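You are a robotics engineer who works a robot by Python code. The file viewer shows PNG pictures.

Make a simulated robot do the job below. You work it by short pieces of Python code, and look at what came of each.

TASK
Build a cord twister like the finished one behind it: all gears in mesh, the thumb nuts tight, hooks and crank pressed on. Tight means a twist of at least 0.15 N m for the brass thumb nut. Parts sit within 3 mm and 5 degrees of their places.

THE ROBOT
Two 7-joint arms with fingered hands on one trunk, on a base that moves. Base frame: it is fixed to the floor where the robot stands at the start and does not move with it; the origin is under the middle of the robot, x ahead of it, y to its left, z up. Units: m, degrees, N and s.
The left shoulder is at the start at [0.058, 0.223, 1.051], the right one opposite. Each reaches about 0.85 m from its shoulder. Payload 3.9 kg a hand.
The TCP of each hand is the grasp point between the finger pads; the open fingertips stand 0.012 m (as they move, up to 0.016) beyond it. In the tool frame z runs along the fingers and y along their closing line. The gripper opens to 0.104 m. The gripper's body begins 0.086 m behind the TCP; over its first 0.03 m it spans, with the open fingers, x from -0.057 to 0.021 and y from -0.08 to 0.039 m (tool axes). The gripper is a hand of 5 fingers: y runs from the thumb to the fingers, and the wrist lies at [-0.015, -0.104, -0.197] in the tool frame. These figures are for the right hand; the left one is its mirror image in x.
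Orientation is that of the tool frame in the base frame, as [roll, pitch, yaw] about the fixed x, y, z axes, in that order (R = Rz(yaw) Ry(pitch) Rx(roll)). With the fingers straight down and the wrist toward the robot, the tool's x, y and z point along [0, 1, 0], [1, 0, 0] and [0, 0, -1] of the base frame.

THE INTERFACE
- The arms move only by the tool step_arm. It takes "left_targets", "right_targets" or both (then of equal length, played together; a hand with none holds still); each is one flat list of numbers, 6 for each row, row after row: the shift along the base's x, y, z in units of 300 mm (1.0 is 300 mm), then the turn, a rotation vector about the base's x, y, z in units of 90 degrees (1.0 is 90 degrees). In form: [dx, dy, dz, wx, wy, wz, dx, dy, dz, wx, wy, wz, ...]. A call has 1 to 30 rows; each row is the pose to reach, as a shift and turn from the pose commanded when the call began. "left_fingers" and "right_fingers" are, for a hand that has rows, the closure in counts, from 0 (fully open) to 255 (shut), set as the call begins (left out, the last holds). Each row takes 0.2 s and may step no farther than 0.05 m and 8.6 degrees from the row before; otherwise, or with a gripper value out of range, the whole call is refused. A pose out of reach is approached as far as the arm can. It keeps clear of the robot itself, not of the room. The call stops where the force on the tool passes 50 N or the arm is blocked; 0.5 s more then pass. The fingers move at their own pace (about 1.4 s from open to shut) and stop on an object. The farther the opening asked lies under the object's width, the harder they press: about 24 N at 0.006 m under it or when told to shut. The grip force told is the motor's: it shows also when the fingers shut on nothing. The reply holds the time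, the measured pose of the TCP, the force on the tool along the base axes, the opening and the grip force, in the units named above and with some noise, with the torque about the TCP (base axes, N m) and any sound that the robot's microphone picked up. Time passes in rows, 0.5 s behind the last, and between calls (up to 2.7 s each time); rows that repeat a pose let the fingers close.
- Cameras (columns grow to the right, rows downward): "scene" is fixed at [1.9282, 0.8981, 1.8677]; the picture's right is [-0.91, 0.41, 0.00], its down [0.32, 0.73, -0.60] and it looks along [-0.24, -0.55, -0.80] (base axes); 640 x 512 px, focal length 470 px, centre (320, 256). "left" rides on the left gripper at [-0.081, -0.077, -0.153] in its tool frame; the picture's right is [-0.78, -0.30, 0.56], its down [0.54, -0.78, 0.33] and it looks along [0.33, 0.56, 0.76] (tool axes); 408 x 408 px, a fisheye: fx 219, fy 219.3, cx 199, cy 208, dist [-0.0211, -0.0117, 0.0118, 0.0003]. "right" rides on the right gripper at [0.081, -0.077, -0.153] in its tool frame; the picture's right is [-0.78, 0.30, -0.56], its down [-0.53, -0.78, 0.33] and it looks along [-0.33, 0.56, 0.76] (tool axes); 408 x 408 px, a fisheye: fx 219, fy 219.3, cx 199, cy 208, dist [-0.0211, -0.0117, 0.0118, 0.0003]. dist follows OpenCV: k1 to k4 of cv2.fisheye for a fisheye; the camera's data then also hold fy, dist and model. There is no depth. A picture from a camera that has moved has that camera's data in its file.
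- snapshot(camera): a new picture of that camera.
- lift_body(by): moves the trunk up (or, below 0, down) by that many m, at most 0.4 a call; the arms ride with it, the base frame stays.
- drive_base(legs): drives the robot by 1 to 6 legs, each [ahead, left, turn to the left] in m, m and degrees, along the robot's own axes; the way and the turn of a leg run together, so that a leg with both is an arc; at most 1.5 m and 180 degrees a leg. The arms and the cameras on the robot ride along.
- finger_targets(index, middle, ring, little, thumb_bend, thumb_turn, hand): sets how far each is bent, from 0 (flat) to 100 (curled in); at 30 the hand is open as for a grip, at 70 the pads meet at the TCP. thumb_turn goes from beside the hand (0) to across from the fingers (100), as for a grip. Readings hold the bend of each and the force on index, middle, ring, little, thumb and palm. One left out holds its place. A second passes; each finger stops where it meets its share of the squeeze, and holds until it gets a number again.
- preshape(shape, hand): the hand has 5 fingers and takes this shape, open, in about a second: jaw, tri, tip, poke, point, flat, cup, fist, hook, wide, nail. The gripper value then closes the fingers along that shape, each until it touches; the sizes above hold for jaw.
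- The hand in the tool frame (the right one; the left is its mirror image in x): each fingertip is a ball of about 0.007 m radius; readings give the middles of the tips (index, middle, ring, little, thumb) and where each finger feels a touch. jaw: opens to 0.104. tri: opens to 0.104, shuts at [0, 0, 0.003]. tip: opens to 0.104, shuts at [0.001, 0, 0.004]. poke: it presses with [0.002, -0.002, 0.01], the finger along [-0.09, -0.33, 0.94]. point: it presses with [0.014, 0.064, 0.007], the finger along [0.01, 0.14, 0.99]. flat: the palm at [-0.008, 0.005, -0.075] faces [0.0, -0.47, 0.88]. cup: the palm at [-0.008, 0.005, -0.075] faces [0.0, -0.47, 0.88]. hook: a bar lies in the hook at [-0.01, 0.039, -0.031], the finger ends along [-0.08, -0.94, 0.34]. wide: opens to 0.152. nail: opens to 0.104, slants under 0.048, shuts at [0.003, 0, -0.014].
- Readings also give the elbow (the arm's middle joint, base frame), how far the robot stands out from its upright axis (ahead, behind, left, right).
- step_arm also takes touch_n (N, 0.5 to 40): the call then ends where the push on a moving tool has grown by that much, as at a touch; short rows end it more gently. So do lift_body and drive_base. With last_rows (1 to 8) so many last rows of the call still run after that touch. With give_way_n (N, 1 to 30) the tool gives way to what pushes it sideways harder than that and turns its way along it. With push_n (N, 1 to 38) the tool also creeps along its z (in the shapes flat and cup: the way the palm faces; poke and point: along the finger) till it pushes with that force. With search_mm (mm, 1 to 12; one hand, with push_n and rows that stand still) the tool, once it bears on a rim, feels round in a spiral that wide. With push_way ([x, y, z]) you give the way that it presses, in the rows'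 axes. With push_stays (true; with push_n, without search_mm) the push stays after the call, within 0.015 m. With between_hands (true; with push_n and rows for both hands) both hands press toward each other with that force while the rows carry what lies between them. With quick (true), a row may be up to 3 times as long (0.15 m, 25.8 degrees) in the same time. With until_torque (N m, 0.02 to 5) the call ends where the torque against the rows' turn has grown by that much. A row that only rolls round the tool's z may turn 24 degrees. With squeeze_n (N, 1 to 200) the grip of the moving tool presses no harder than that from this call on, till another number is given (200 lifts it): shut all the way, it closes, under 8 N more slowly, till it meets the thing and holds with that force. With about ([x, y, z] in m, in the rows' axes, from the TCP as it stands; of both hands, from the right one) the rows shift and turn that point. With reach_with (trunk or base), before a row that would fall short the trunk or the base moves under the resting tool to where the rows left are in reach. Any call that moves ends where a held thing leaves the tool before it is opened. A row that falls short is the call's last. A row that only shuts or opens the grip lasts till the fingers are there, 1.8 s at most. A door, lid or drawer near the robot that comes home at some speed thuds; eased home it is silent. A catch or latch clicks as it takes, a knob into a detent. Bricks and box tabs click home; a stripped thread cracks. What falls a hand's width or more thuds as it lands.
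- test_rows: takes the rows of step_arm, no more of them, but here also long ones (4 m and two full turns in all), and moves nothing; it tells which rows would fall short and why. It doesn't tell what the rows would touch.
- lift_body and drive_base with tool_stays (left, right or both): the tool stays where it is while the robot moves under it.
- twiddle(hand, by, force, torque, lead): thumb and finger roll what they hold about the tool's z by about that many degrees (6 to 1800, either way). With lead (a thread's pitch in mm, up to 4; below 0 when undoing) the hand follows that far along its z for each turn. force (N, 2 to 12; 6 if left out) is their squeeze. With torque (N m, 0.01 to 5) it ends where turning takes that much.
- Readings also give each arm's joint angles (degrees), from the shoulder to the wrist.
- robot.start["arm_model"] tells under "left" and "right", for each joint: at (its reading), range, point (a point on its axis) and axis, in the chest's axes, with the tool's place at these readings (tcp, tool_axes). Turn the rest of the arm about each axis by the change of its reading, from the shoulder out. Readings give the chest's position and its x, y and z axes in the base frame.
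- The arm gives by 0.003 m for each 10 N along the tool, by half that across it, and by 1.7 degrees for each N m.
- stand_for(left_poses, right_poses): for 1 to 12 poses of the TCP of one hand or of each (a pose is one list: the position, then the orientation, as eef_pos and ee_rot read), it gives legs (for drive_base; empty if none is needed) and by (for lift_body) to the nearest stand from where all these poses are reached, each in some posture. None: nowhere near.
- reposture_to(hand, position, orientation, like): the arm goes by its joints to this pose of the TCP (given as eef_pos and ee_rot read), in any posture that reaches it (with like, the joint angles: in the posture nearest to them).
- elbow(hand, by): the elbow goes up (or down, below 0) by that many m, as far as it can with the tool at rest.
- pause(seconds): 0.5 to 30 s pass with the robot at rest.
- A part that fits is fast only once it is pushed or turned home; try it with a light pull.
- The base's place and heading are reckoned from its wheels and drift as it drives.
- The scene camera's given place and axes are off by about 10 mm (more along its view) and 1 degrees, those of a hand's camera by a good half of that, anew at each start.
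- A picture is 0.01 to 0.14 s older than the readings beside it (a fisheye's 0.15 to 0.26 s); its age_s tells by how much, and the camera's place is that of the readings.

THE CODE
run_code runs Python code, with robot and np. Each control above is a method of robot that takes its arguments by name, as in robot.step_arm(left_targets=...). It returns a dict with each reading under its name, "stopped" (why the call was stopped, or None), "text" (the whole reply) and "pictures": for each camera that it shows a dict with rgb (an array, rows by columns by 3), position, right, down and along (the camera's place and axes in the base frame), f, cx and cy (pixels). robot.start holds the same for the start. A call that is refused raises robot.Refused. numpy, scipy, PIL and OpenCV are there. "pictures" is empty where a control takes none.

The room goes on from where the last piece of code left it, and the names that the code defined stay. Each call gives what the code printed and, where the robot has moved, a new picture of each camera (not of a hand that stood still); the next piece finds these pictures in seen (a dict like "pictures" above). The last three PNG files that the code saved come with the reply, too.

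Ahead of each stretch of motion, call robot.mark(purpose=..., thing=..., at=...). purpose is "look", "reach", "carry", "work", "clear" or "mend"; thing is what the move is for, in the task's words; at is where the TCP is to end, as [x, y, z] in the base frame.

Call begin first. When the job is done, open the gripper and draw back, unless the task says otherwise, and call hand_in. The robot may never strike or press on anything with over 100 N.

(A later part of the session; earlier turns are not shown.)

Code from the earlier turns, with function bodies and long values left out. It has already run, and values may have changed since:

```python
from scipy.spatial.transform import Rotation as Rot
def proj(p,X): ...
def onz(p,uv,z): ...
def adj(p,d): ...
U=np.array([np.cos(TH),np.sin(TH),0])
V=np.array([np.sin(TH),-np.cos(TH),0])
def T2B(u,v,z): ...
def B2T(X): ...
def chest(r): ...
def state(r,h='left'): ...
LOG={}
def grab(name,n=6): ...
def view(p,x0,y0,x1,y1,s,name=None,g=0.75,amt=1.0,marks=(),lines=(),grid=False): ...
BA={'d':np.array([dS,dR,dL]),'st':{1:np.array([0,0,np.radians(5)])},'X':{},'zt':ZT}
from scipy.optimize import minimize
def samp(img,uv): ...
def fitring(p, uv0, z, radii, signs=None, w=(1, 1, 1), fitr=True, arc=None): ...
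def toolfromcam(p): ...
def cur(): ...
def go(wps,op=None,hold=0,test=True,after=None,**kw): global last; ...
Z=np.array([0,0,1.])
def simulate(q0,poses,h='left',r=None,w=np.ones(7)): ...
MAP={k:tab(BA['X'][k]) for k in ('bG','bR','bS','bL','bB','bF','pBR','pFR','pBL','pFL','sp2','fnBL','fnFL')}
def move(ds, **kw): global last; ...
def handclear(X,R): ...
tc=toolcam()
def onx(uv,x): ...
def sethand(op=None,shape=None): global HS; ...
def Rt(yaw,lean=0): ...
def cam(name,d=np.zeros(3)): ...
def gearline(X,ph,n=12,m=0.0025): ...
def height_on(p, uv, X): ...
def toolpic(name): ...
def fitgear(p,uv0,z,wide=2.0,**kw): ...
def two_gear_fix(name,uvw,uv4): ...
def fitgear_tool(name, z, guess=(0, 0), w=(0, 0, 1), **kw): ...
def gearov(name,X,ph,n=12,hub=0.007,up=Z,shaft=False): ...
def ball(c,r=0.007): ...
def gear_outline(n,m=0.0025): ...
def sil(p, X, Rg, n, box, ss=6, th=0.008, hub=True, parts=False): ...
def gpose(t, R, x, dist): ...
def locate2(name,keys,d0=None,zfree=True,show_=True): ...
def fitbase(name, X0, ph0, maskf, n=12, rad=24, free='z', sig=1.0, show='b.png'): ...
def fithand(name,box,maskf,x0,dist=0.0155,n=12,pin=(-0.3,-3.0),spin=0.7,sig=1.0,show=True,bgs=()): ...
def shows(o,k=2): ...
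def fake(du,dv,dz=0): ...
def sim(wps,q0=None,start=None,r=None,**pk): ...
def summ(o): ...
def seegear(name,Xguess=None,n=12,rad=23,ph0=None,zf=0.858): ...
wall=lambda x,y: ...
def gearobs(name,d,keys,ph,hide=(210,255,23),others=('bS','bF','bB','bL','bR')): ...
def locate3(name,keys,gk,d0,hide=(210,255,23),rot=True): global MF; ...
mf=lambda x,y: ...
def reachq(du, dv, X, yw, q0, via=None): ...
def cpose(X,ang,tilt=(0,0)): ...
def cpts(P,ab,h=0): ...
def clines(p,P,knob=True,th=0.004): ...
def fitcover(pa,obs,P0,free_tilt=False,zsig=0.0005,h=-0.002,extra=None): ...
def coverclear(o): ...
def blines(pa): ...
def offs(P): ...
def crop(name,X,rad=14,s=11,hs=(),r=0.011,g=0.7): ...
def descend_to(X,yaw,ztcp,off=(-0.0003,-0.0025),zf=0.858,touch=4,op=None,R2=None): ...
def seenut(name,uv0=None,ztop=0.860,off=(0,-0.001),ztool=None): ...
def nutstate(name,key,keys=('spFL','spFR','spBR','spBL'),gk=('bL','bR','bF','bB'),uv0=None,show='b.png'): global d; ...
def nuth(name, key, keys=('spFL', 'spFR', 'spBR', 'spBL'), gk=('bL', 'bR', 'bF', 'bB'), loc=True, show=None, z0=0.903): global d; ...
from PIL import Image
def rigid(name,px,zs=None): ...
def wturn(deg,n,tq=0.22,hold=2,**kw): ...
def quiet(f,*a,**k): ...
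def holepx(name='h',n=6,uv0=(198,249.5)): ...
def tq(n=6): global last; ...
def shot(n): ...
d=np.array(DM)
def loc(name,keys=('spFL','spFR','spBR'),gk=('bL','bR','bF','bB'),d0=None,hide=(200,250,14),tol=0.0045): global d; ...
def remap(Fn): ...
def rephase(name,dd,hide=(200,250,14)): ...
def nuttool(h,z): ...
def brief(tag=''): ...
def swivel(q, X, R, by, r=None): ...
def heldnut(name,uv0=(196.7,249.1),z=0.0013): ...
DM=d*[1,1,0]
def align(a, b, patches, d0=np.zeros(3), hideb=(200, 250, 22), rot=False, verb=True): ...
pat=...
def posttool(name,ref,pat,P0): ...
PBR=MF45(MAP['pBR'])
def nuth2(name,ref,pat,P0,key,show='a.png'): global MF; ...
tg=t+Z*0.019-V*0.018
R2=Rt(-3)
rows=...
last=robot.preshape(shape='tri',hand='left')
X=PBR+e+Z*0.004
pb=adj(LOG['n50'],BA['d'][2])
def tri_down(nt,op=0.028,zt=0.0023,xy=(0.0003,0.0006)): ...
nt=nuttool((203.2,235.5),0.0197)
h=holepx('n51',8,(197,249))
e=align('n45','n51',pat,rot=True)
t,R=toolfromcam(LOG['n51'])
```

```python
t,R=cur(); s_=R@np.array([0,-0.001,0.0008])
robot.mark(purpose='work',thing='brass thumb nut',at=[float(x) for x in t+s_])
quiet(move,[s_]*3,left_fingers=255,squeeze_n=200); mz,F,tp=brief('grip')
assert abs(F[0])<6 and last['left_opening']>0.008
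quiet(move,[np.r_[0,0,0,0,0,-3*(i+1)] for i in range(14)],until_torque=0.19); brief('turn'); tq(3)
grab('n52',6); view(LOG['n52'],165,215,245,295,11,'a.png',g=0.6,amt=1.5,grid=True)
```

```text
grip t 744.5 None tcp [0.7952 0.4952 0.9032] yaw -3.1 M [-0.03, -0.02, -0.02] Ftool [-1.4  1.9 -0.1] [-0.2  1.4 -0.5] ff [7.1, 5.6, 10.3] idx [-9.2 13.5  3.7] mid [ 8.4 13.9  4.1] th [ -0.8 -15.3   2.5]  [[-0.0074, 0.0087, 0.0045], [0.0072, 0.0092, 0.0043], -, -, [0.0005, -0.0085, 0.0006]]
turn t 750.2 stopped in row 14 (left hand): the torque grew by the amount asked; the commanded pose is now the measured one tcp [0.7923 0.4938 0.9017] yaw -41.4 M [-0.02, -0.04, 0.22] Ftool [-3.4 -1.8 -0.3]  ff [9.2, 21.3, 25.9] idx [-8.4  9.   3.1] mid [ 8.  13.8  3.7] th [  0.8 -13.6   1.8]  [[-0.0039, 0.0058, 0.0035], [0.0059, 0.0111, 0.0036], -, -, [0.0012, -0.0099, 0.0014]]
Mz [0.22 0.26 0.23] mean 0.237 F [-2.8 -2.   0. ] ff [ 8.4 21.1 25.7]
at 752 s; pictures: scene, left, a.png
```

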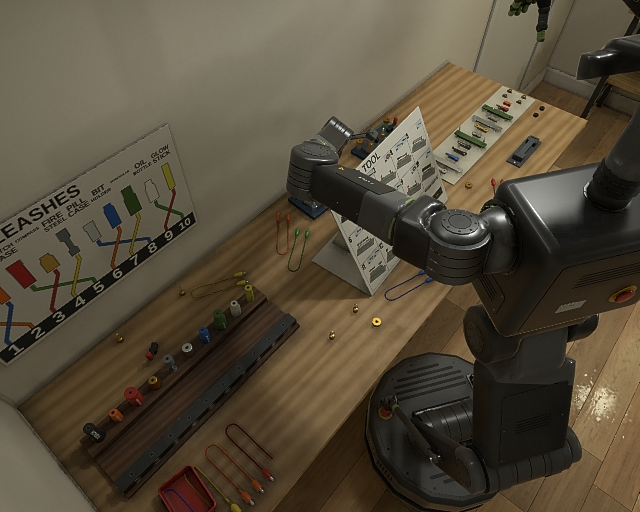

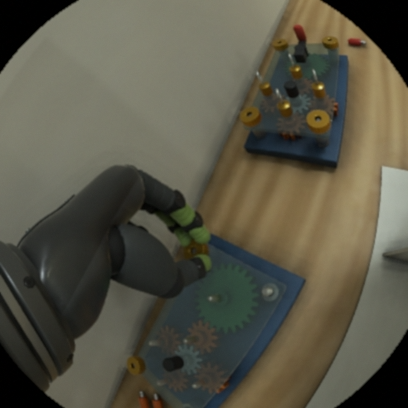

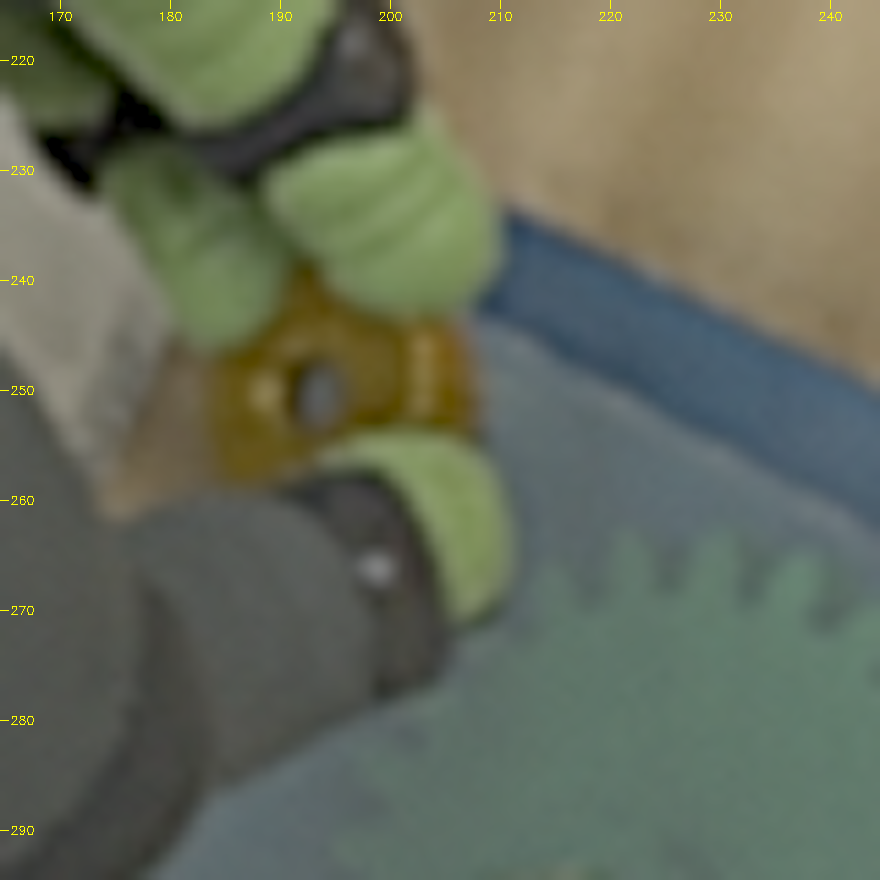

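```python
t,R=cur(); robot.mark(purpose='clear',thing='brass thumb nut',at=[float(x) for x in t+Z*0.035])
quiet(move,[np.zeros(3)]*2,op=0.028); brief('open')
c=last['robot x, y, heading']; print(B2T(np.r_[c[:2],0]))
cp,cR=chest(last); print('shoulder',B2T(cp+cR@np.array([0.0378,0.223,0])))
FLp=B2T(T2B(*MAP['pFL'])+DM); FRp=B2T(T2B(*MAP['pFR'])+DM); print(FLp,FRp)
ex=[(T2B(0.80,0.492,0.94),Rt(-42)),(T2B(0.95,0.48,0.95),Rt(-60)),(T2B(1.16,0.43,0.97),Rt(-85))]
o=sim(ex); print(len(o),summ(o)); qa=o[-1][0]; s0=ex[-1]
for du,dv in ((0,-0.04),(0,-0.07),(-0.05,-0.04),(-0.05,-0.07),(-0.1,-0.04),(-0.1,-0.07)):
    r_=fake(du,dv); oa=simulate(qa,[(s0[0],s0[1])]*3,r=r_)
    for yp in (-60,-75,-90):
        w1=[(T2B(1.19,0.25,0.96),Rt((yp-85)/2)),(T2B(1.14,0.10,0.93),Rt(yp)),(T2B(1.117,0.093,0.862),Rt(yp))]
        o1=sim(w1,q0=oa[-1][0],start=s0,r=r_)
        w2=[(T2B(1.14,0.10,0.93),Rt(yp)),(T2B(1.19,0.25,0.96),Rt(-80)),(T2B(1.14,0.42,0.96),Rt(-90)),(T2B(FLp[0],FLp[1],0.935),Rt(-90)),(T2B(FLp[0],FLp[1],0.903),Rt(-75)),(T2B(FLp[0],FLp[1],0.903),Rt(-120))]
        o2=sim(w2,q0=o1[-1][0],start=w1[-1],r=r_)
        print(du,dv,yp,'|',summ(o1),'|',summ(o2))
```

```text
open t 753.8 None tcp [0.7942 0.494  0.9053] yaw -41.9 M [0.0, 0.01, 0.02] Ftool [ 1.4 -0.2 -0.4] [-0.9 -0.6 -0.1] ff [0.0, 0.0, 0.1] idx [-8.  21.1  2.8] mid [ 8.5 22.2  4.5] th [  0.1 -23.1   2.7] 
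[ 0.9724 -0.1688  0.    ]
shoulder [ 1.1474 -0.0275  1.2783]
[0.9444 0.4379 0.8975] [0.8008 0.4272 0.8975]
12 sign 40 wall 9 self 273 err 0.000 lim 35 endq [ 79  89 -99  85 129 -52 -72]
0 -0.04 -60 | sign 30 wall 86 self 76 err 0.224 lim 0 endq [ 103  122 -147  142   13  -29   29] | sign 36 wall 2 self 83 err 0.287 lim 0 endq [-66 147   8  50  25  64  54]
0 -0.04 -75 | sign 33 wall 86 self 106 err 0.131 lim 0 endq [  93  107 -147  137   17  -18   26] | sign 36 wall 2 self 113 err 0.287 lim 0 endq [-66 147   8  50  25  64  54]
0 -0.04 -90 | sign 37 wall 86 self 137 err 0.000 lim 6 endq [  77   99 -138  133   46  -11   -6] | sign 32 wall 2 self 141 err 0.000 lim 6 endq [  72   41  -92   37  131  -74 -100]
0 -0.07 -60 | sign 30 wall 86 self 94 err 0.175 lim 0 endq [  99  110 -147  137    6  -25   47] | sign 36 wall 2 self 100 err 0.356 lim 0 endq [-66 147   8  41  27  70  55]
0 -0.07 -75 | sign 33 wall 86 self 124 err 0.025 lim 0 endq [  90  102 -147  132   22  -15   26] | sign 36 wall 2 self 130 err 0.356 lim 0 endq [-66 147   8  41  27  70  55]
0 -0.07 -90 | sign 37 wall 86 self 154 err 0.000 lim 11 endq [  61   97 -119  129   66   -9  -23] | sign 2 wall 2 self 161 err 0.013 lim 3 endq [  72   26  -92    5  135  -85 -112]
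-0.05 -0.04 -60 | sign 30 wall 86 self 117 err 0.000 lim 4 endq [  23  100 -103  135  127   30  -69] | sign 35 wall 2 self 124 err 0.000 lim 4 endq [  74   47 -100   42  138  -73 -104]
-0.05 -0.04 -75 | sign 33 wall 86 self 147 err 0.000 lim 7 endq [  31  102 -106  132  118   14  -71] | sign 34 wall 2 self 153 err 0.000 lim 7 endq [  74   47  -99   42  137  -73 -104]
-0.05 -0.04 -90 | sign 37 wall 86 self 167 err 0.000 lim 11 endq [  61  105 -126  129  108   -6  -73] | sign 32 wall 2 self 166 err 0.000 lim 11 endq [  73   47  -96   42  135  -73 -103]
-0.05 -0.07 -60 | sign 30 wall 86 self 134 err 0.000 lim 7 endq [ 16 101 -91 132 128  25 -67] | sign 6 wall 2 self 141 err 0.000 lim 7 endq [  73   34 -100   13  141  -85 -114]
-0.05 -0.07 -75 | sign 33 wall 86 self 164 err 0.000 lim 11 endq [  31  102 -101  129  115    9  -65] | sign 6 wall 2 self 171 err 0.000 lim 11 endq [  72   34  -98   13  140  -85 -114]
-0.05 -0.07 -90 | sign 37 wall 86 self 189 err 0.000 lim 15 endq [  64  104 -124  125  116  -11  -78] | sign 5 wall 2 self 189 err 0.000 lim 11 endq [  72   34  -95   13  137  -85 -114]
-0.1 -0.04 -60 | sign 30 wall 86 self 158 err 0.000 lim 6 endq [  69  118 -141  130  122    7  -76] | sign 31 wall 2 self 164 err 0.000 lim 10 endq [  73   53  -99   45  138  -74 -107]
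-0.1 -0.04 -75 | sign 33 wall 86 self 188 err 0.000 lim 8 endq [  74  119 -139  127  123   -8  -87] | sign 30 wall 2 self 194 err 0.000 lim 13 endq [  73   53  -98   45  137  -74 -107]
-0.1 -0.04 -90 | sign 37 wall 86 self 201 err 0.000 lim 12 endq [  74  116 -135  124  124  -19  -97] | sign 29 wall 2 self 201 err 0.000 lim 16 endq [  73   53  -97   45  137  -75 -107]
-0.1 -0.07 -60 | sign 30 wall 86 self 175 err 0.000 lim 12 endq [  68  115 -135  128  124    5  -74] | sign 11 wall 2 self 182 err 0.000 lim 13 endq [  72   42  -99   21  140  -84 -115]
-0.1 -0.07 -75 | sign 33 wall 86 self 205 err 0.000 lim 12 endq [  73  116 -135  124  127  -10  -87] | sign 10 wall 2 self 212 err 0.000 lim 17 endq [  72   42  -98   21  139  -84 -115]
-0.1 -0.07 -90 | sign 37 wall 86 self 220 err 0.000 lim 16 endq [  73  113 -131  121  129  -21  -98] | sign 10 wall 2 self 220 err 0.000 lim 19 endq [  72   42  -97   21  139  -84 -115]
at 754 s; pictures: scene, left
```

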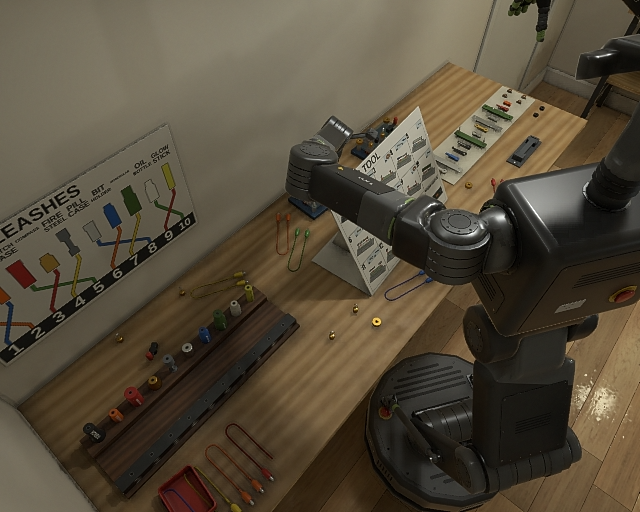

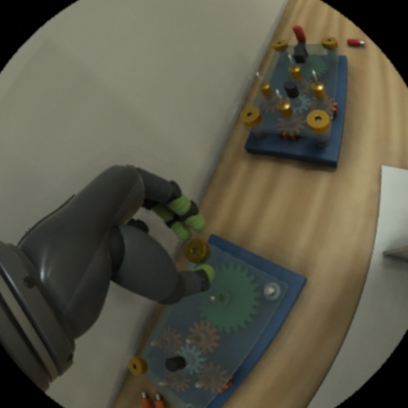

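```python
sethand(0.032,'tip')
for du,dv in ((0,0),(0,-0.02),(-0.04,-0.02),(-0.04,-0.04),(-0.08,-0.02),(-0.08,-0.04)):
    r_=fake(du,dv); oa=simulate(qa,[(s0[0],s0[1])]*3,r=r_)
    for yp in (-105,-120,-135):
        w1=[(T2B(1.19,0.25,0.96),Rt((yp-85)/2)),(T2B(1.14,0.10,0.93),Rt(yp)),(T2B(1.117,0.093,0.862),Rt(yp))]
        o1=sim(w1,q0=oa[-1][0],start=s0,r=r_)
        w2=[(T2B(1.14,0.10,0.93),Rt(yp)),(T2B(1.19,0.25,0.96),Rt((yp-85)/2)),(T2B(1.14,0.42,0.96),Rt(-90)),(T2B(FLp[0],FLp[1],0.935),Rt(-90)),(T2B(FLp[0],FLp[1],0.903),Rt(-70)),(T2B(FLp[0],FLp[1],0.903),Rt(-115))]
        o2=sim(w2,q0=o1[-1][0],start=w1[-1],r=r_)
        print(du,dv,yp,'|',summ(o1),'|',summ(o2))
```

```text
0 0 -105 | sign 34 wall 87 self 106 err 0.000 lim 4 endq [  64   96 -128  135   62  -12  -33] | sign 33 wall 10 self 108 err 0.000 lim 4 endq [ 72  51 -93  60 128 -61 -87]
0 0 -120 | sign 32 wall 86 self 106 err 0.000 lim 7 endq [  61   93 -121  132   89  -21  -67] | sign 33 wall 10 self 108 err 0.000 lim 6 endq [ 72  51 -94  60 129 -61 -87]
0 0 -135 | sign 36 wall 84 self 108 err 0.000 lim 9 endq [  62   90 -118  130   96  -32  -82] | sign 33 wall 10 self 109 err 0.000 lim 8 endq [ 72  51 -94  60 129 -61 -87]
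0 -0.02 -105 | sign 34 wall 87 self 121 err 0.000 lim 7 endq [  60   96 -121  132   78  -13  -47] | sign 33 wall 10 self 123 err 0.000 lim 7 endq [ 72  48 -94  52 131 -64 -91]
0 -0.02 -120 | sign 32 wall 86 self 121 err 0.000 lim 10 endq [  62   93 -119  130   97  -24  -74] | sign 33 wall 10 self 122 err 0.000 lim 9 endq [ 73  48 -94  52 131 -64 -91]
0 -0.02 -135 | sign 36 wall 84 self 122 err 0.000 lim 12 endq [  63   89 -116  127  102  -34  -86] | sign 33 wall 10 self 123 err 0.000 lim 12 endq [ 73  48 -94  52 131 -64 -91]
-0.04 -0.02 -105 | sign 34 wall 87 self 146 err 0.000 lim 10 endq [  63  103 -126  130  105  -15  -80] | sign 33 wall 10 self 145 err 0.000 lim 10 endq [ 73  53 -96  55 133 -65 -94]
-0.04 -0.02 -120 | sign 32 wall 86 self 147 err 0.000 lim 12 endq [  65  100 -123  128  108  -26  -91] | sign 33 wall 10 self 146 err 0.000 lim 12 endq [ 73  53 -96  55 133 -65 -94]
-0.04 -0.02 -135 | sign 36 wall 84 self 147 err 0.000 lim 14 endq [  64   96 -120  126  108  -36  -98] | sign 33 wall 10 self 146 err 0.000 lim 14 endq [ 73  53 -96  55 133 -65 -94]
-0.04 -0.04 -105 | sign 34 wall 87 self 159 err 0.000 lim 13 endq [  64  102 -124  127  111  -18  -84] | sign 33 wall 10 self 159 err 0.000 lim 13 endq [ 73  49 -96  46 135 -69 -97]
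-0.04 -0.04 -120 | sign 32 wall 86 self 160 err 0.000 lim 15 endq [  65   99 -121  125  113  -29  -93] | sign 33 wall 10 self 159 err 0.000 lim 15 endq [ 73  49 -96  46 135 -69 -97]
-0.04 -0.04 -135 | sign 36 wall 84 self 161 err 0.000 lim 17 endq [  65   95 -118  123  111  -39 -100] | sign 33 wall 10 self 160 err 0.000 lim 17 endq [ 73  49 -96  46 135 -69 -97]
-0.08 -0.02 -105 | sign 34 wall 87 self 174 err 0.000 lim 14 endq [  71  111 -133  126  118  -23  -98] | sign 33 wall 10 self 174 err 0.000 lim 14 endq [ 73  57 -97  57 135 -66 -97]
-0.08 -0.02 -120 | sign 32 wall 86 self 176 err 0.000 lim 16 endq [  69  106 -128  125  116  -32 -104] | sign 33 wall 10 self 176 err 0.000 lim 16 endq [ 73  57 -97  57 135 -66 -97]
-0.08 -0.02 -135 | sign 36 wall 84 self 174 err 0.000 lim 17 endq [  67  102 -123  123  113  -40 -109] | sign 33 wall 10 self 174 err 0.000 lim 17 endq [ 73  57 -97  57 135 -66 -97]
-0.08 -0.04 -105 | sign 34 wall 87 self 186 err 0.000 lim 17 endq [  70  109 -130  124  121  -25  -99] | sign 33 wall 10 self 186 err 0.000 lim 17 endq [  73   53  -97   48  136  -70 -100]
-0.08 -0.04 -120 | sign 32 wall 86 self 187 err 0.000 lim 19 endq [  68  105 -125  122  119  -34 -105] | sign 33 wall 10 self 187 err 0.000 lim 19 endq [  73   53  -97   48  136  -70 -100]
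-0.08 -0.04 -135 | sign 36 wall 84 self 186 err 0.000 lim 20 endq [  66  101 -121  121  116  -42 -110] | sign 33 wall 10 self 186 err 0.000 lim 20 endq [  73   53  -97   48  136  -70 -100]
at 754 s; pictures: none, as the robot has not moved
```

```python
sethand(0.028,'tri')
w1=[(T2B(0.797,0.492,0.943),Rt(-42)),(T2B(0.95,0.48,0.953),Rt(-60)),(T2B(1.15,0.43,0.973),Rt(-85)),(T2B(1.195,0.26,0.963),Rt(-110)),(T2B(1.135,0.10,0.935),Rt(-130))]
o=sim(w1,blend=0.025); print(len(o),summ(o))
robot.mark(purpose='reach',thing='brass thumb nut',at=[float(x) for x in T2B(1.117,0.093,0.862)])
go(w1,blend=0.025)
last=robot.preshape(shape='tip',hand='left'); sethand(0.104,'tip'); state(last)
q=grab('n20',10); view(q,130,130,350,350,4.5,'a.png',g=0.6,amt=1.2,grid=True)
```

```text
20 sign 41 wall 9 self 103 err 0.000 lim 5 endq [  67  106 -111  139  103  -44  -82]
t 758.9 stopped None | tcp [1.1353 0.1021 0.935 ] yaw -130.0 tilt 0.51 elbow [1.449 0.103 1.3  ] q [68.0, 105.6, -111.4, 138.4, 104.1, -43.8, -83.1] clear sign 66 wall 323 chest z 1.2791
   F(u,v,z) [ 0.6 -0.3 -0.3] M [-0.02, -0.02, -0.02] open 0.031 grip 0.1 ff [0.0, 0.0, 0.0, 0.1, 0.0, 0.0] bend [59.0, 59.0, 95.0, 96.0, 57.0, 100.0]
    ["left joints allow a turn about the tool's z of: [120.0, -30.0]"]
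   cam tcp [1.1366 0.1008 0.9346] yaw -129.9 z axis [-0.0049 -0.004  -1.    ]
t 759.8 stopped None | tcp [1.1352 0.1022 0.935 ] yaw -129.9 tilt 0.51 elbow [1.449 0.103 1.3  ] q [68.0, 105.6, -111.4, 138.4, 104.1, -43.8, -83.1] clear sign 66 wall 324 chest z 1.2791
   F(u,v,z) [ 0.4  0.  -0.8] M [0.0, -0.02, -0.03] open 0.0987 grip 0.0 ff [0.1, 0.0, 0.1, 0.1, 0.1, 0.1] bend [30.0, 92.0, 95.0, 96.0, 34.0, 98.0]
at 760 s; pictures: scene, left, a.png
```

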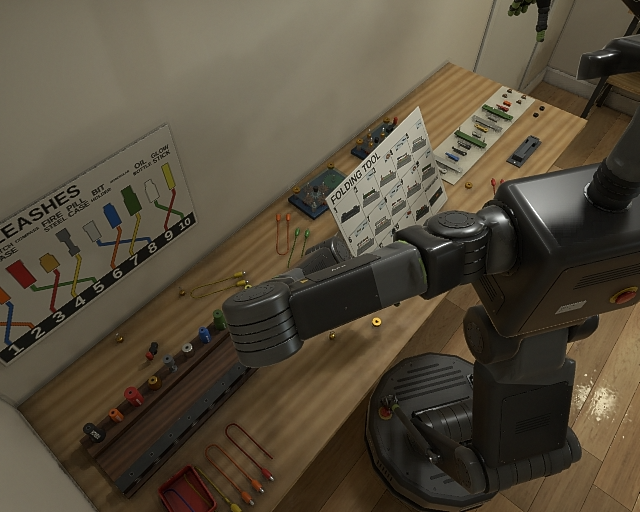

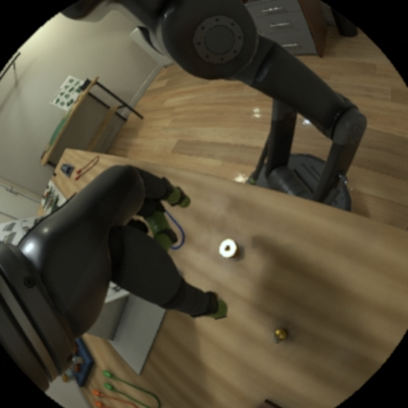

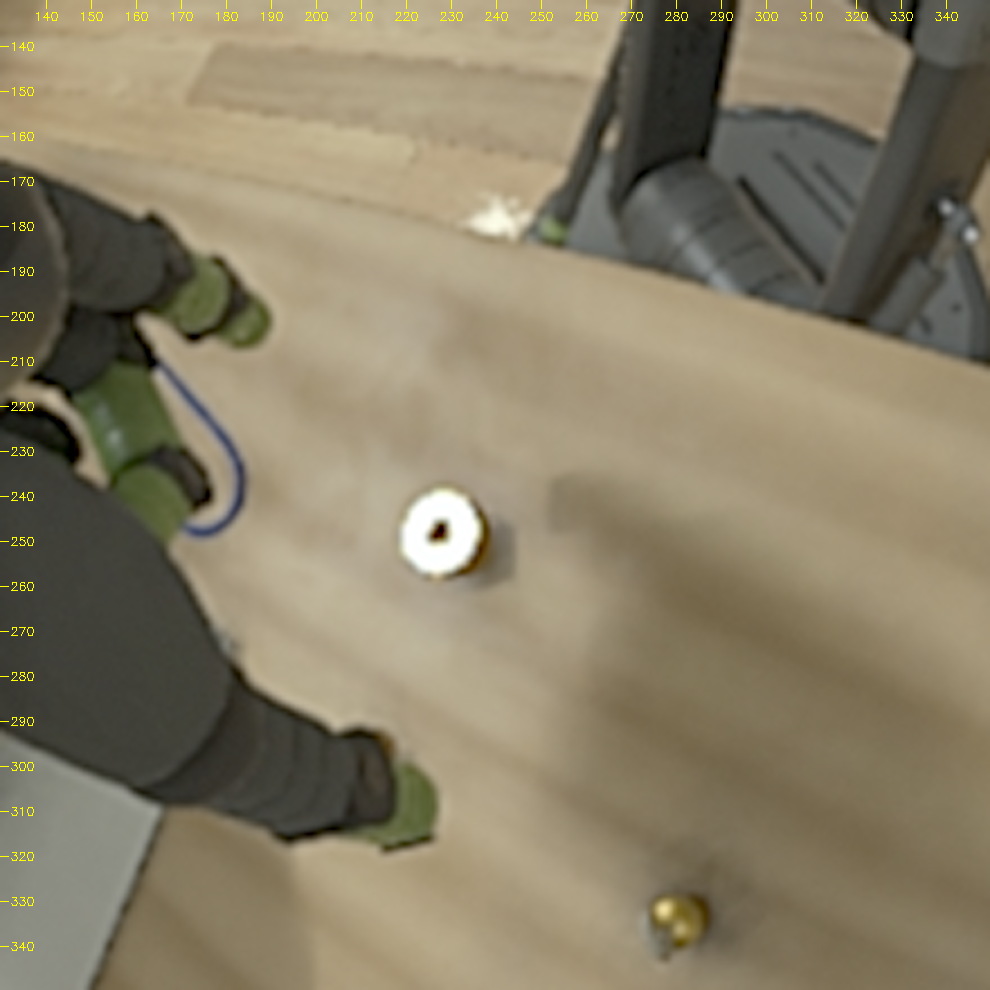

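```python
X2,gt=seenut('n20',uv0=np.array([227.5,247.5]))
pa=adj(LOG['n20'],BA['d'][2]); print('h3',B2T(onz(pa,np.array([280.3,334.]),0.862)))
def godown(X,yaw,above=0.007,op=0.032,off=(0,-0.0005)):
    t,R=cur(); R2=Rt(yaw); tg=X-R2@np.array([off[0],off[1],0]); tg[2]=X[2]+above; dl=tg-t; lat=dl*[1,1,0]; w=Rot.from_matrix(R2@R.T).as_rotvec()*180/np.pi; print(np.round(dl*1e3,1),w.round(1))
    assert np.linalg.norm(lat)<0.04 and -0.1<dl[2]<0
    print(summ(sim([(tg,R2)])))
    move([np.r_[lat*a+Z*dl[2]*b,w*a] for a,b in ((0.3,0.08),(0.7,0.28),(1,0.52),(1,0.74),(1,0.9),(1,1),(1,1))],op=op); sethand(op)
robot.mark(purpose='reach',thing='brass thumb nut',at=[float(x) for x in X2+Z*0.002])
godown(X2,-130)
X2,gt=seenut('n21')
```

```text
nut [227.2 247.8] [1.1217 0.0901 0.8598] tool [ 1.2 17.9 75. ]
h3 [1.2224 0.148  0.862 ]
[-18.1   5.3 -67.8] [-0.2 -0.3 -0.2]
sign 41 wall 328 self 104 err 0.000 lim 7 endq [  63   92 -120  132   95  -29  -78]
t 761.7 stopped None | tcp [1.1189 0.0894 0.8665] yaw -130.0 tilt 0.14 elbow [1.413 0.164 1.267] q [61.1, 92.1, -118.5, 132.1, 93.6, -28.6, -77.0] clear sign 40 wall 328 chest z 1.2791
   F(u,v,z) [ 0.1 -0.4  0.3] M [-0.03, -0.04, -0.02] open 0.032 grip 0.1 ff [0.0, 0.0, 0.0, 0.0, 0.1, 0.1] bend [57.0, 93.0, 95.0, 96.0, 58.0, 100.0]
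    ["left joints allow a turn about the tool's z of: [180.0, -20.0]"]
   cam tcp [1.1194 0.0885 0.8659] dz read -68.5
nut [205.3 249.6] [1.1246 0.086  0.8597] tool [-5.3 -2.5  6.2]
at 762 s; pictures: scene, left, a.png
```

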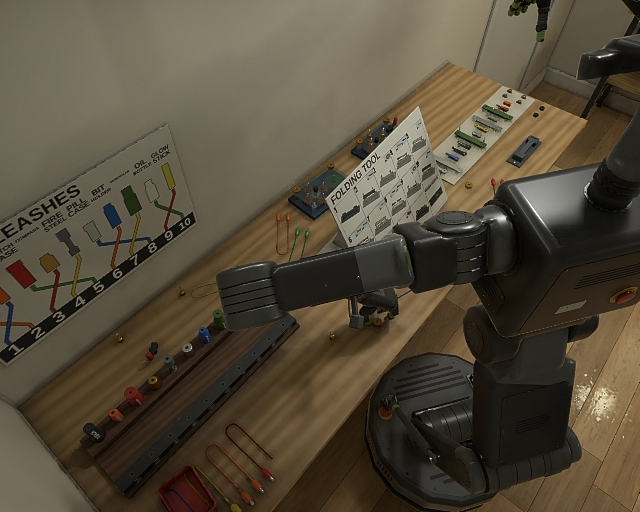

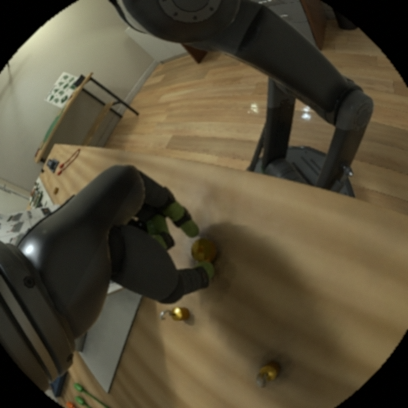

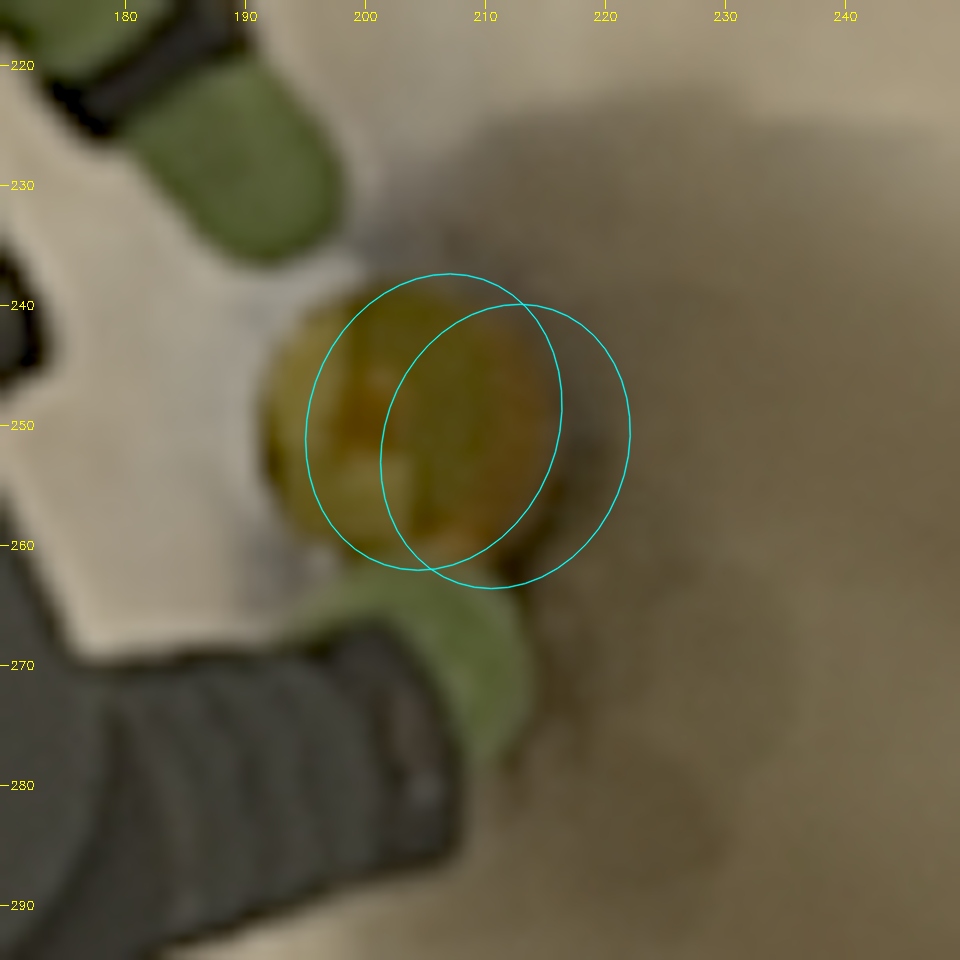

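```python
def nutoutline(name,ztool,x0=(0,0),show='a.png',H=0.0098):
    q=LOG[name]; img=q['rgbf']; Y=(img[...,0]+img[...,1]-2*img[...,2])/(img.sum(2)+20); Y=np.repeat(Y[...,None],3,2)
    ray_=-np.array(tc['position'])*[1,1,0]; ray_/=np.linalg.norm(ray_); lat_=np.cross([0,0,1],ray_)
    a=np.linspace(0,2*np.pi,72,endpoint=False); D=np.cos(a)[:,None]*ray_+np.sin(a)[:,None]*lat_; far=np.cos(a)>0
    pts=lambda x,dr:proj(tc,np.r_[x[:2]*1e-3,0]+(0.0104+dr)*D+np.array([0,0,1.])*(ztool+np.where(far,0.0005,H-0.001))[:,None])
    cs=[proj(tc,q['tips'][i]) for i in (0,4)]; p0=pts(np.array(x0,float),0); m=np.all([np.linalg.norm(p0-c_,axis=1)>11 for c_ in cs],0)
    s=minimize(lambda x:-np.mean((samp(Y,pts(x,-0.0007))-samp(Y,pts(x,0.0007)))[m,0]),x0,method='Nelder-Mead',options=dict(initial_simplex=np.array(x0)+np.array([[0,0],[1,0],[0,1]])))
    X=np.r_[s.x*1e-3,ztool]; print('outline',np.round(X*1e3,1),'score %.2f'%-s.fun,'hole px',proj(tc,X).round(1))
    if show: view(q,170,220,240,290,12,show,g=0.6,amt=1.5,grid=True,marks=list(pts(s.x,0)[m][::2])+[proj(tc,X)])
    return X
nutoutline('n41',0.0079,show=None); nutoutline('n42',0.0018,show=None); nt=nutoutline('n21',0.0064); print(nuttool((200.4,249.6),0.0064)*1e3)
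```

```text
outline [1.1 0.7 7.9] score 0.15 hole px [199.6 250.1]
outline [0.  0.  1.8] score 0.16 hole px [196.8 248.9]
outline [-1.   0.   6.4] score 0.14 hole px [200.7 249.4]
[-0.6354 -0.0091  6.4   ]
at 762 s; pictures: a.png
```

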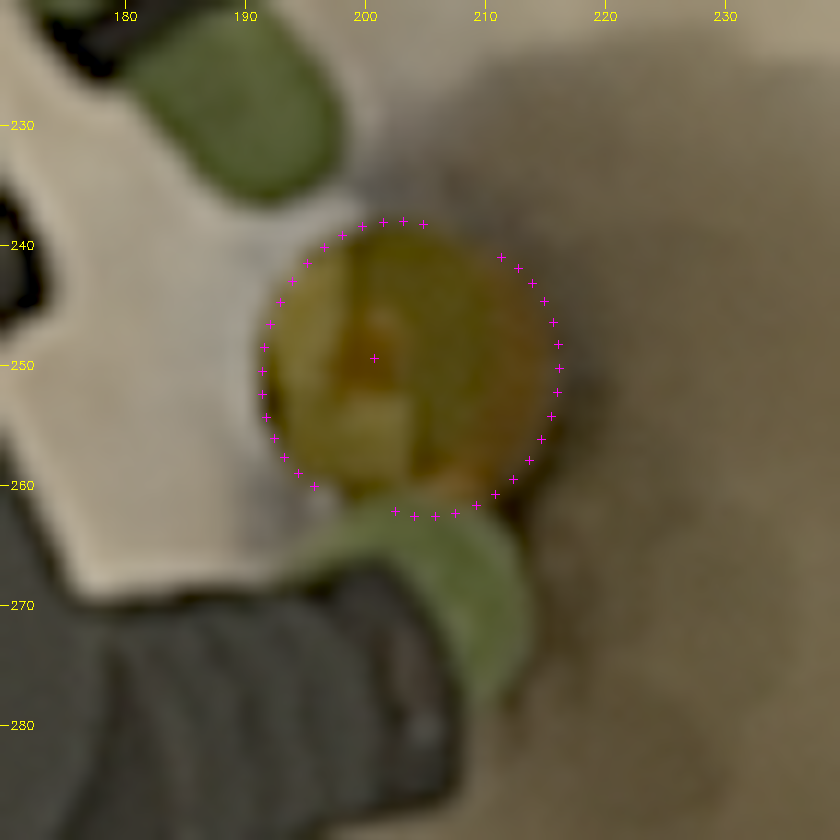

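```python
def pinch_nut(nt,name):
    t,R=cur(); lat=R@np.array([nt[0],nt[1]+0.0003,0]); lat[2]=0; dz=max(nt[2]-0.003,0.001)
    quiet(move,[lat*0.7-Z*dz*0.45,lat-Z*dz*0.85,lat-Z*dz,lat-Z*dz,lat-Z*dz],push_n=1.5); brief('down')
    grab(name,8); X=nutoutline(name,0.0018)
    if abs(X[0])<0.0013 and abs(X[1])<0.003 and last['left_finger forces'][4]+last['left_finger forces'][0]>0.4:
        quiet(move,[np.zeros(3)]*5,left_fingers=255,squeeze_n=5,push_n=1); brief('pinch'); print(last['left_opening'],last['left_grasp_force']); sethand(0.02,'tip')
        grab(name+'p',8); return nutoutline(name+'p',0.0015,show='b.png')
HN=pinch_nut(nt,'n22')
```

```text
down t 763.1 None tcp [1.12   0.0877 0.8621] yaw -130.0 M [0.03, 0.04, 0.01] Ftool [-0.3 -0.3 -1.3] [-0.   0.5 -1.1] ff [1.1, 0.0, 0.0] idx [ 0.4 22.3  3.4] mid [  9.5  -4.2 -47.1] th [ -0.2 -24.3   3.1]  [[-0.0024, 0.0243, 0.0126], -, -, -, -]
outline [0.2 0.2 1.8] score 0.13 hole px [196.6 248.8]
pinch t 765.3 None tcp [1.1201 0.0879 0.8625] yaw -130.0 M [0.04, 0.05, -0.03] Ftool [ 0.7  0.6 -2.5] [-0.1 -0.1 -1.5] ff [7.2, 0.1, 5.2] idx [-0.7 13.7  4.5] mid [  8.6  -2.8 -55.7] th [ -0.2 -17.9   3.5]  [[-0.001, 0.0105, 0.0073], -, -, -, [-0.0006, -0.0123, 0.0031]]
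0.0142 5.3
outline [-1.  -2.3  1.5] score 0.17 hole px [198.3 250.6]
at 765 s; pictures: scene, left, a.png, b.png
```

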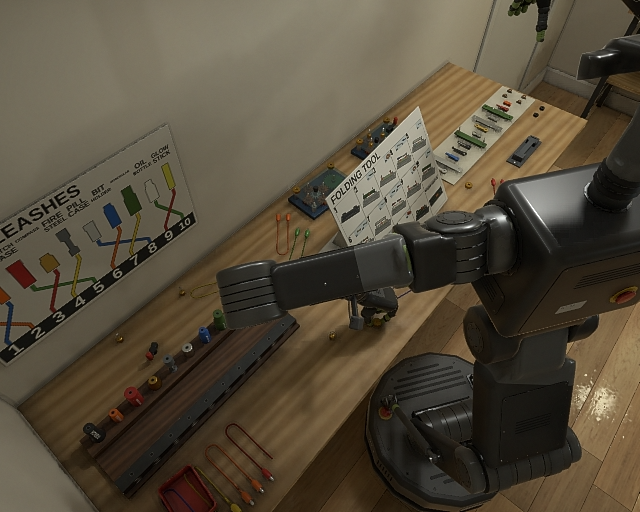

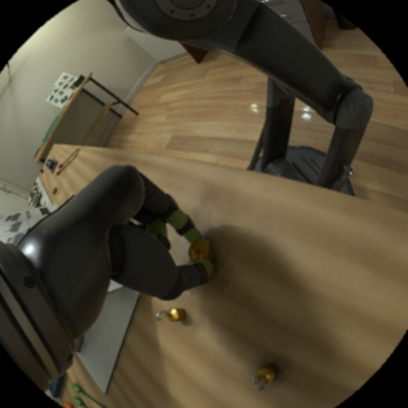

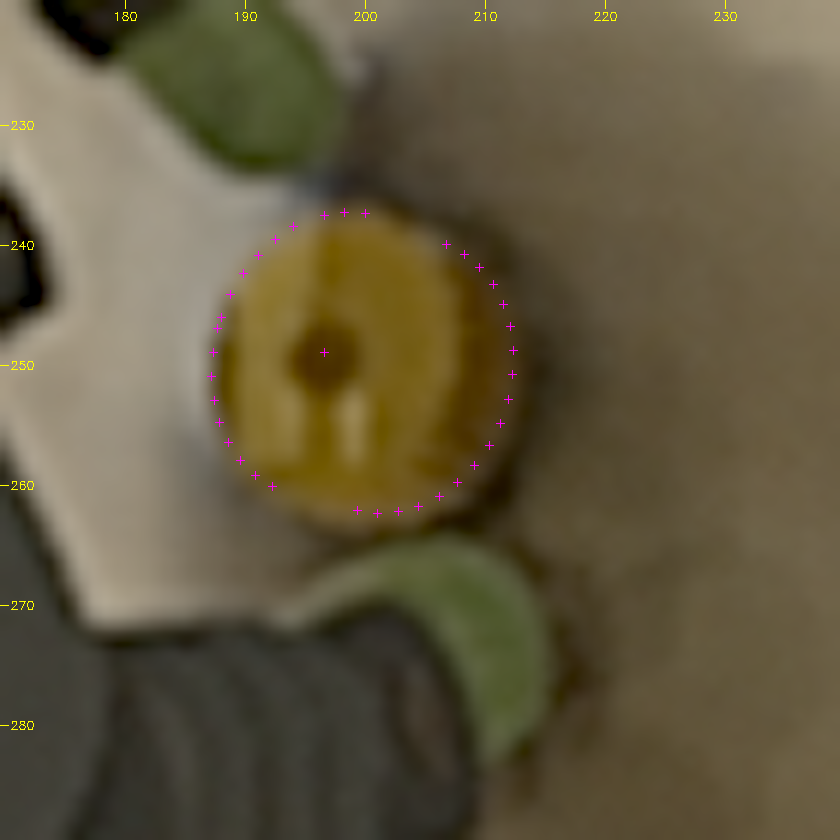

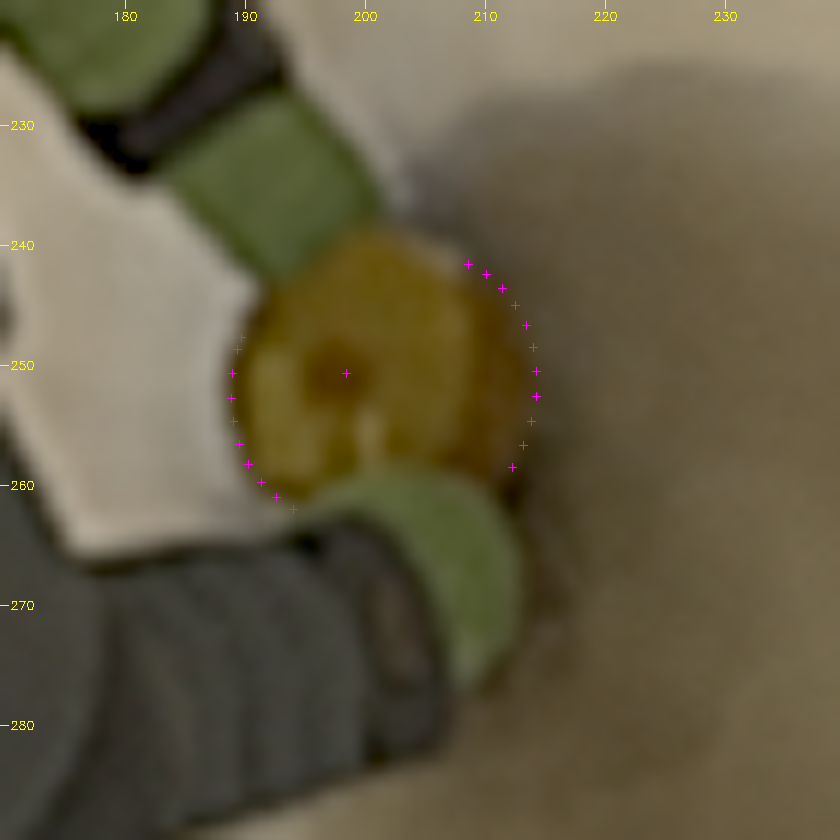

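```python
t,R=cur(); t0=B2T(t); R2=Rt(-90); P=T2B(*MAP['pFL'])+DM; tg=P-R2@(HN*[1,1,0]); tg[2]=0.929
w2=[(t+Z*0.03,R),(T2B(1.145,0.11,0.94),Rt(-128)),(T2B(1.195,0.26,0.96),Rt(-110)),(T2B(1.14,0.425,0.96),Rt(-92)),(tg+U*0.05+Z*0.012,R2),(tg,R2)]
o=sim(w2,blend=0.02); print(len(o),summ(o))
robot.mark(purpose='carry',thing='brass thumb nut',at=[float(x) for x in P+Z*0.009])
go(w2,blend=0.02,hold=1)
heldnut('n23',(197.8,250.8)); HN=nutoutline('n23',0.0015,x0=(-1,-2),show='b.png')
q=LOG['n23']; pa=adj(q,BA['d'][2]); mk=[proj(pa,T2B(*MAP[k])+DM) for k in MAP if k[0] in 'p' or k[:2] in ('sp',)]
view(q,120,80,340,320,4.5,'a.png',g=0.6,amt=1.2,grid=True,marks=mk)
```

```text
17 sign 42 wall 51 self 105 err 0.000 lim 7 endq [  79   59 -102   77  121  -41  -55]
t 770.1 stopped None | tcp [0.9396 0.4417 0.93  ] yaw -90.2 tilt 0.40 elbow [1.265 0.276 1.238] q [79.4, 59.4, -101.5, 77.9, 120.6, -41.7, -54.1] clear sign 46 wall 47 chest z 1.2751
   F(u,v,z) [-0.2  0.2 -0.6] M [0.0, 0.04, -0.03] open 0.0142 grip 4.6 ff [5.0, 0.0, 0.0, 0.0, 5.0, 0.0] bend [64.0, 99.0, 100.0, 100.0, 62.0, 100.0]
    ["left joints allow a turn about the tool's z of: [90.0, -20.0]", 'left_touch: [[-0.0013, 0.008, 0.0037], -, -, -, [0.0001, -0.0116, 0.003]]']
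   cam tcp [0.9416 0.4402 0.9281] yaw -90.0 z axis [-0.0061  0.0014 -1.    ]
nut hole [198.22 250.5 ] [-1.1 -2.2  1.3]
outline [-0.9 -1.7  1.5] score 0.23 hole px [198.1 250.1]
at 770 s; pictures: scene, left, b.png, a.png
```

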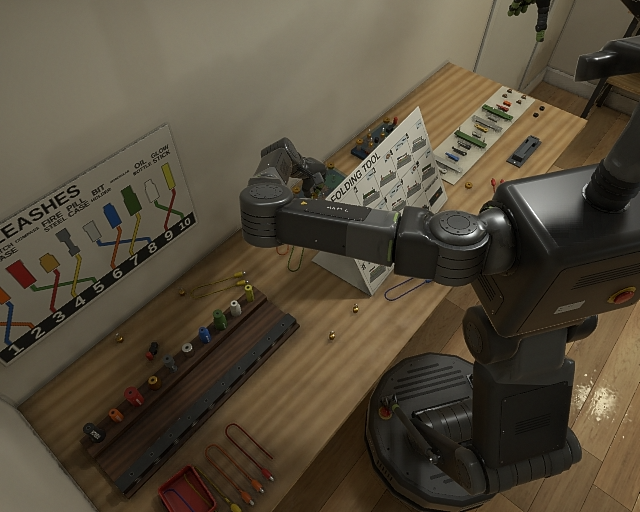

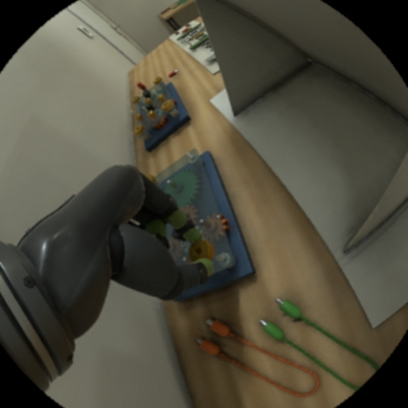

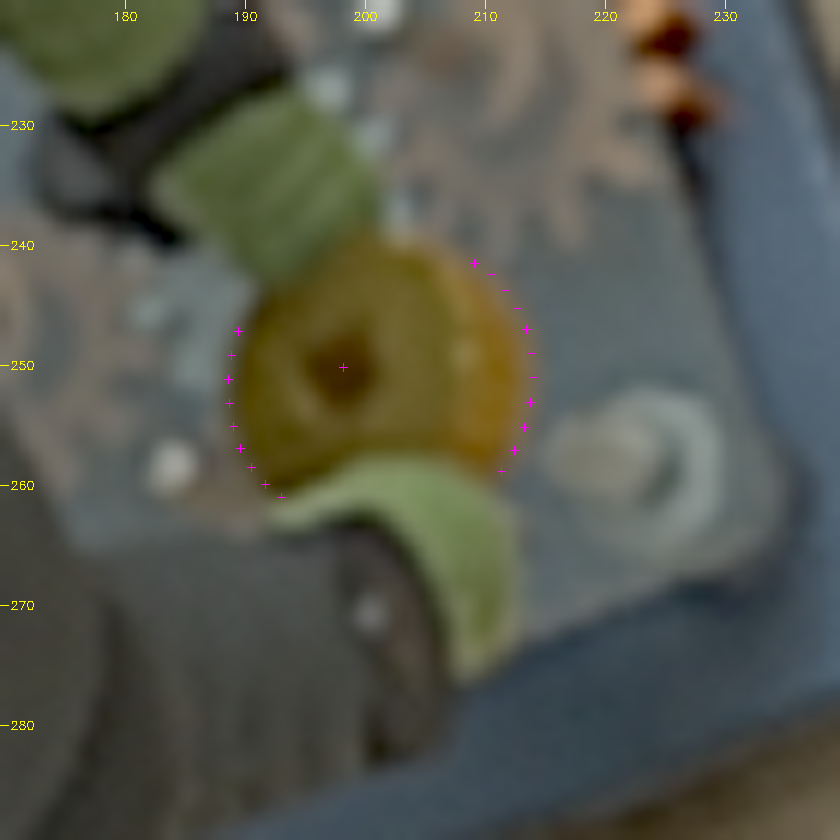

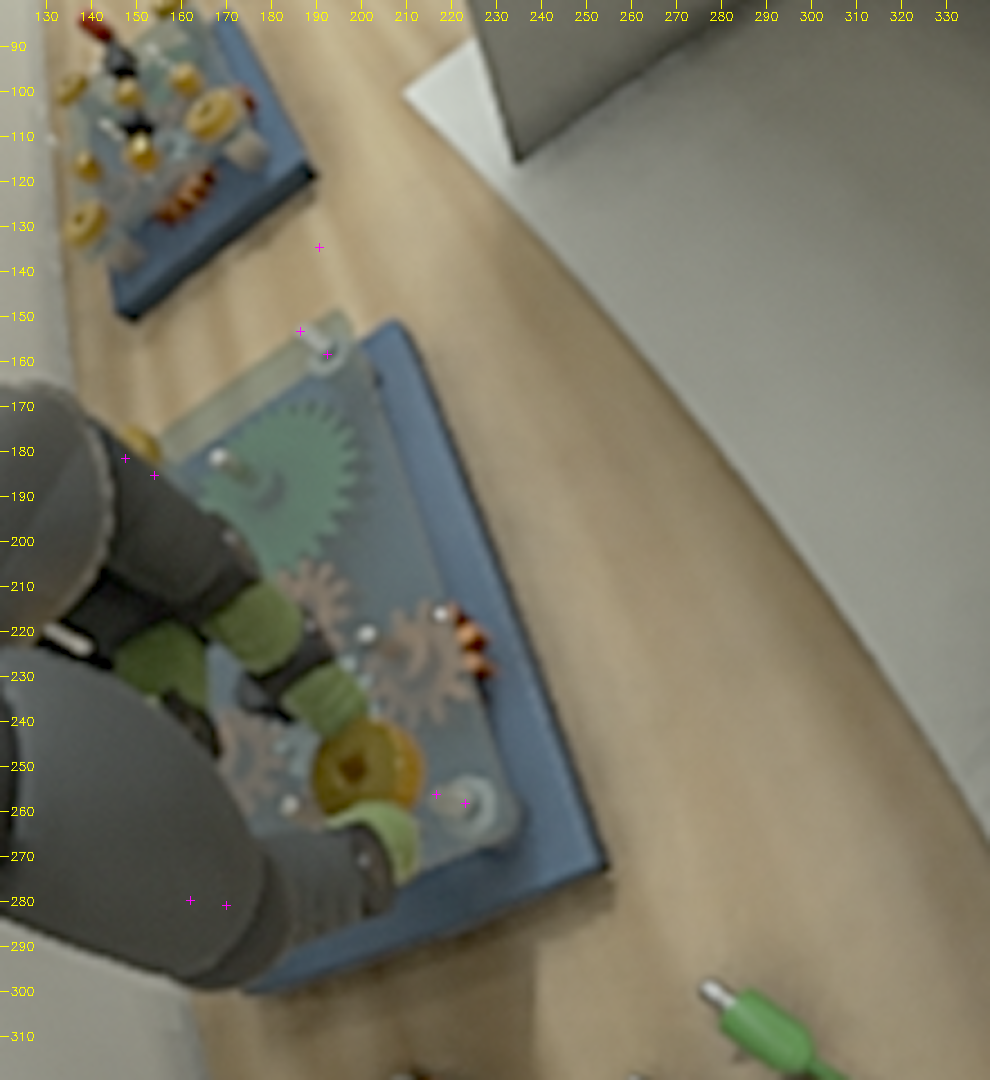

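```python
q=LOG['n23']; pa=adj(q,BA['d'][2]); t,R=toolfromcam(q)
ims=[]
for c in ((223,258),(192,158),(254,272),(207,151)):
    ims.append(view(q,c[0]-14,c[1]-14,c[0]+14,c[1]+14,17,None,g=0.6,amt=1.5,grid=True))
Image.fromarray(np.vstack([np.hstack(ims[:2]),np.hstack(ims[2:])])).save('a.png')
for k,uv0 in (('spFL',(223.5,259)),('spFR',(192,158.5))):
    uv,X,rr=fitring(pa,np.array(uv0),0.884,[0.007],[-1]); print(k,uv.round(2),rr,B2T(X-DM),MAP[k],np.round(R.T@(X-t)*1e3,1))
print('top',np.round(R.T@(onz(pa,np.array([217.3,257.]),0.8975)-t)*1e3,1))
for k,uv0 in (('bG',(168.3,181.5)),('bF',(201.3,220.5)),('bL',(184,258.3))): print(k,B2T(onz(pa,np.array(uv0),0.902)-DM),MAP[k])
quiet(loc,'n44'); p4=adj(LOG['n44'],BA['d'][2]); print('d44',d@U,d@V,d[2])
for k,uv0 in (('bG',(323,155.7)),('bF',(303,232.5)),('bL',(258.7,238.2)),('bR',(298.3,189.3)),('bB',(257.3,197))): print(k,B2T(onz(p4,np.array(uv0),0.902+d[2])-d),MAP[k])
print('plate corner',B2T(onz(p4,np.array([283.3,299.3]),0.866+d[2])-d),B2T(onz(pa,np.array([254.5,272.3]),0.866)-DM))
```

```text
spFL [223.76 258.84] [0.007] [0.9539 0.4331 0.884 ] [0.9528 0.4336 0.884 ] [-2.4 -3.8 44.1]
spFR [192.24 158.32] [0.0075] [0.8096 0.4228 0.884 ] [0.8092 0.4228 0.884 ] [-12.7 140.5  44. ]
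top [-2.5 -4.  30.6]
bG [0.8366 0.4581 0.902 ] [0.8327 0.4608 0.8652]
bF [0.9125 0.4337 0.902 ] [0.9107 0.4361 0.8652]
bL [0.9398 0.4664 0.902 ] [0.9387 0.4687 0.8652]
d44 -0.008344329111263067 0.004333569298141908 -0.00034723921684961547
bG [0.8334 0.4595 0.902 ] [0.8327 0.4608 0.8652]
bF [0.9102 0.4354 0.902 ] [0.9107 0.4361 0.8652]
bL [0.9385 0.4679 0.902 ] [0.9387 0.4687 0.8652]
bR [0.878  0.4633 0.902 ] [0.8781 0.4641 0.8652]
bB [0.9061 0.496  0.902 ] [0.906  0.4968 0.8652]
plate corner [0.9729 0.417  0.866 ] [0.9766 0.4144 0.866 ]
at 770 s; pictures: a.png
```

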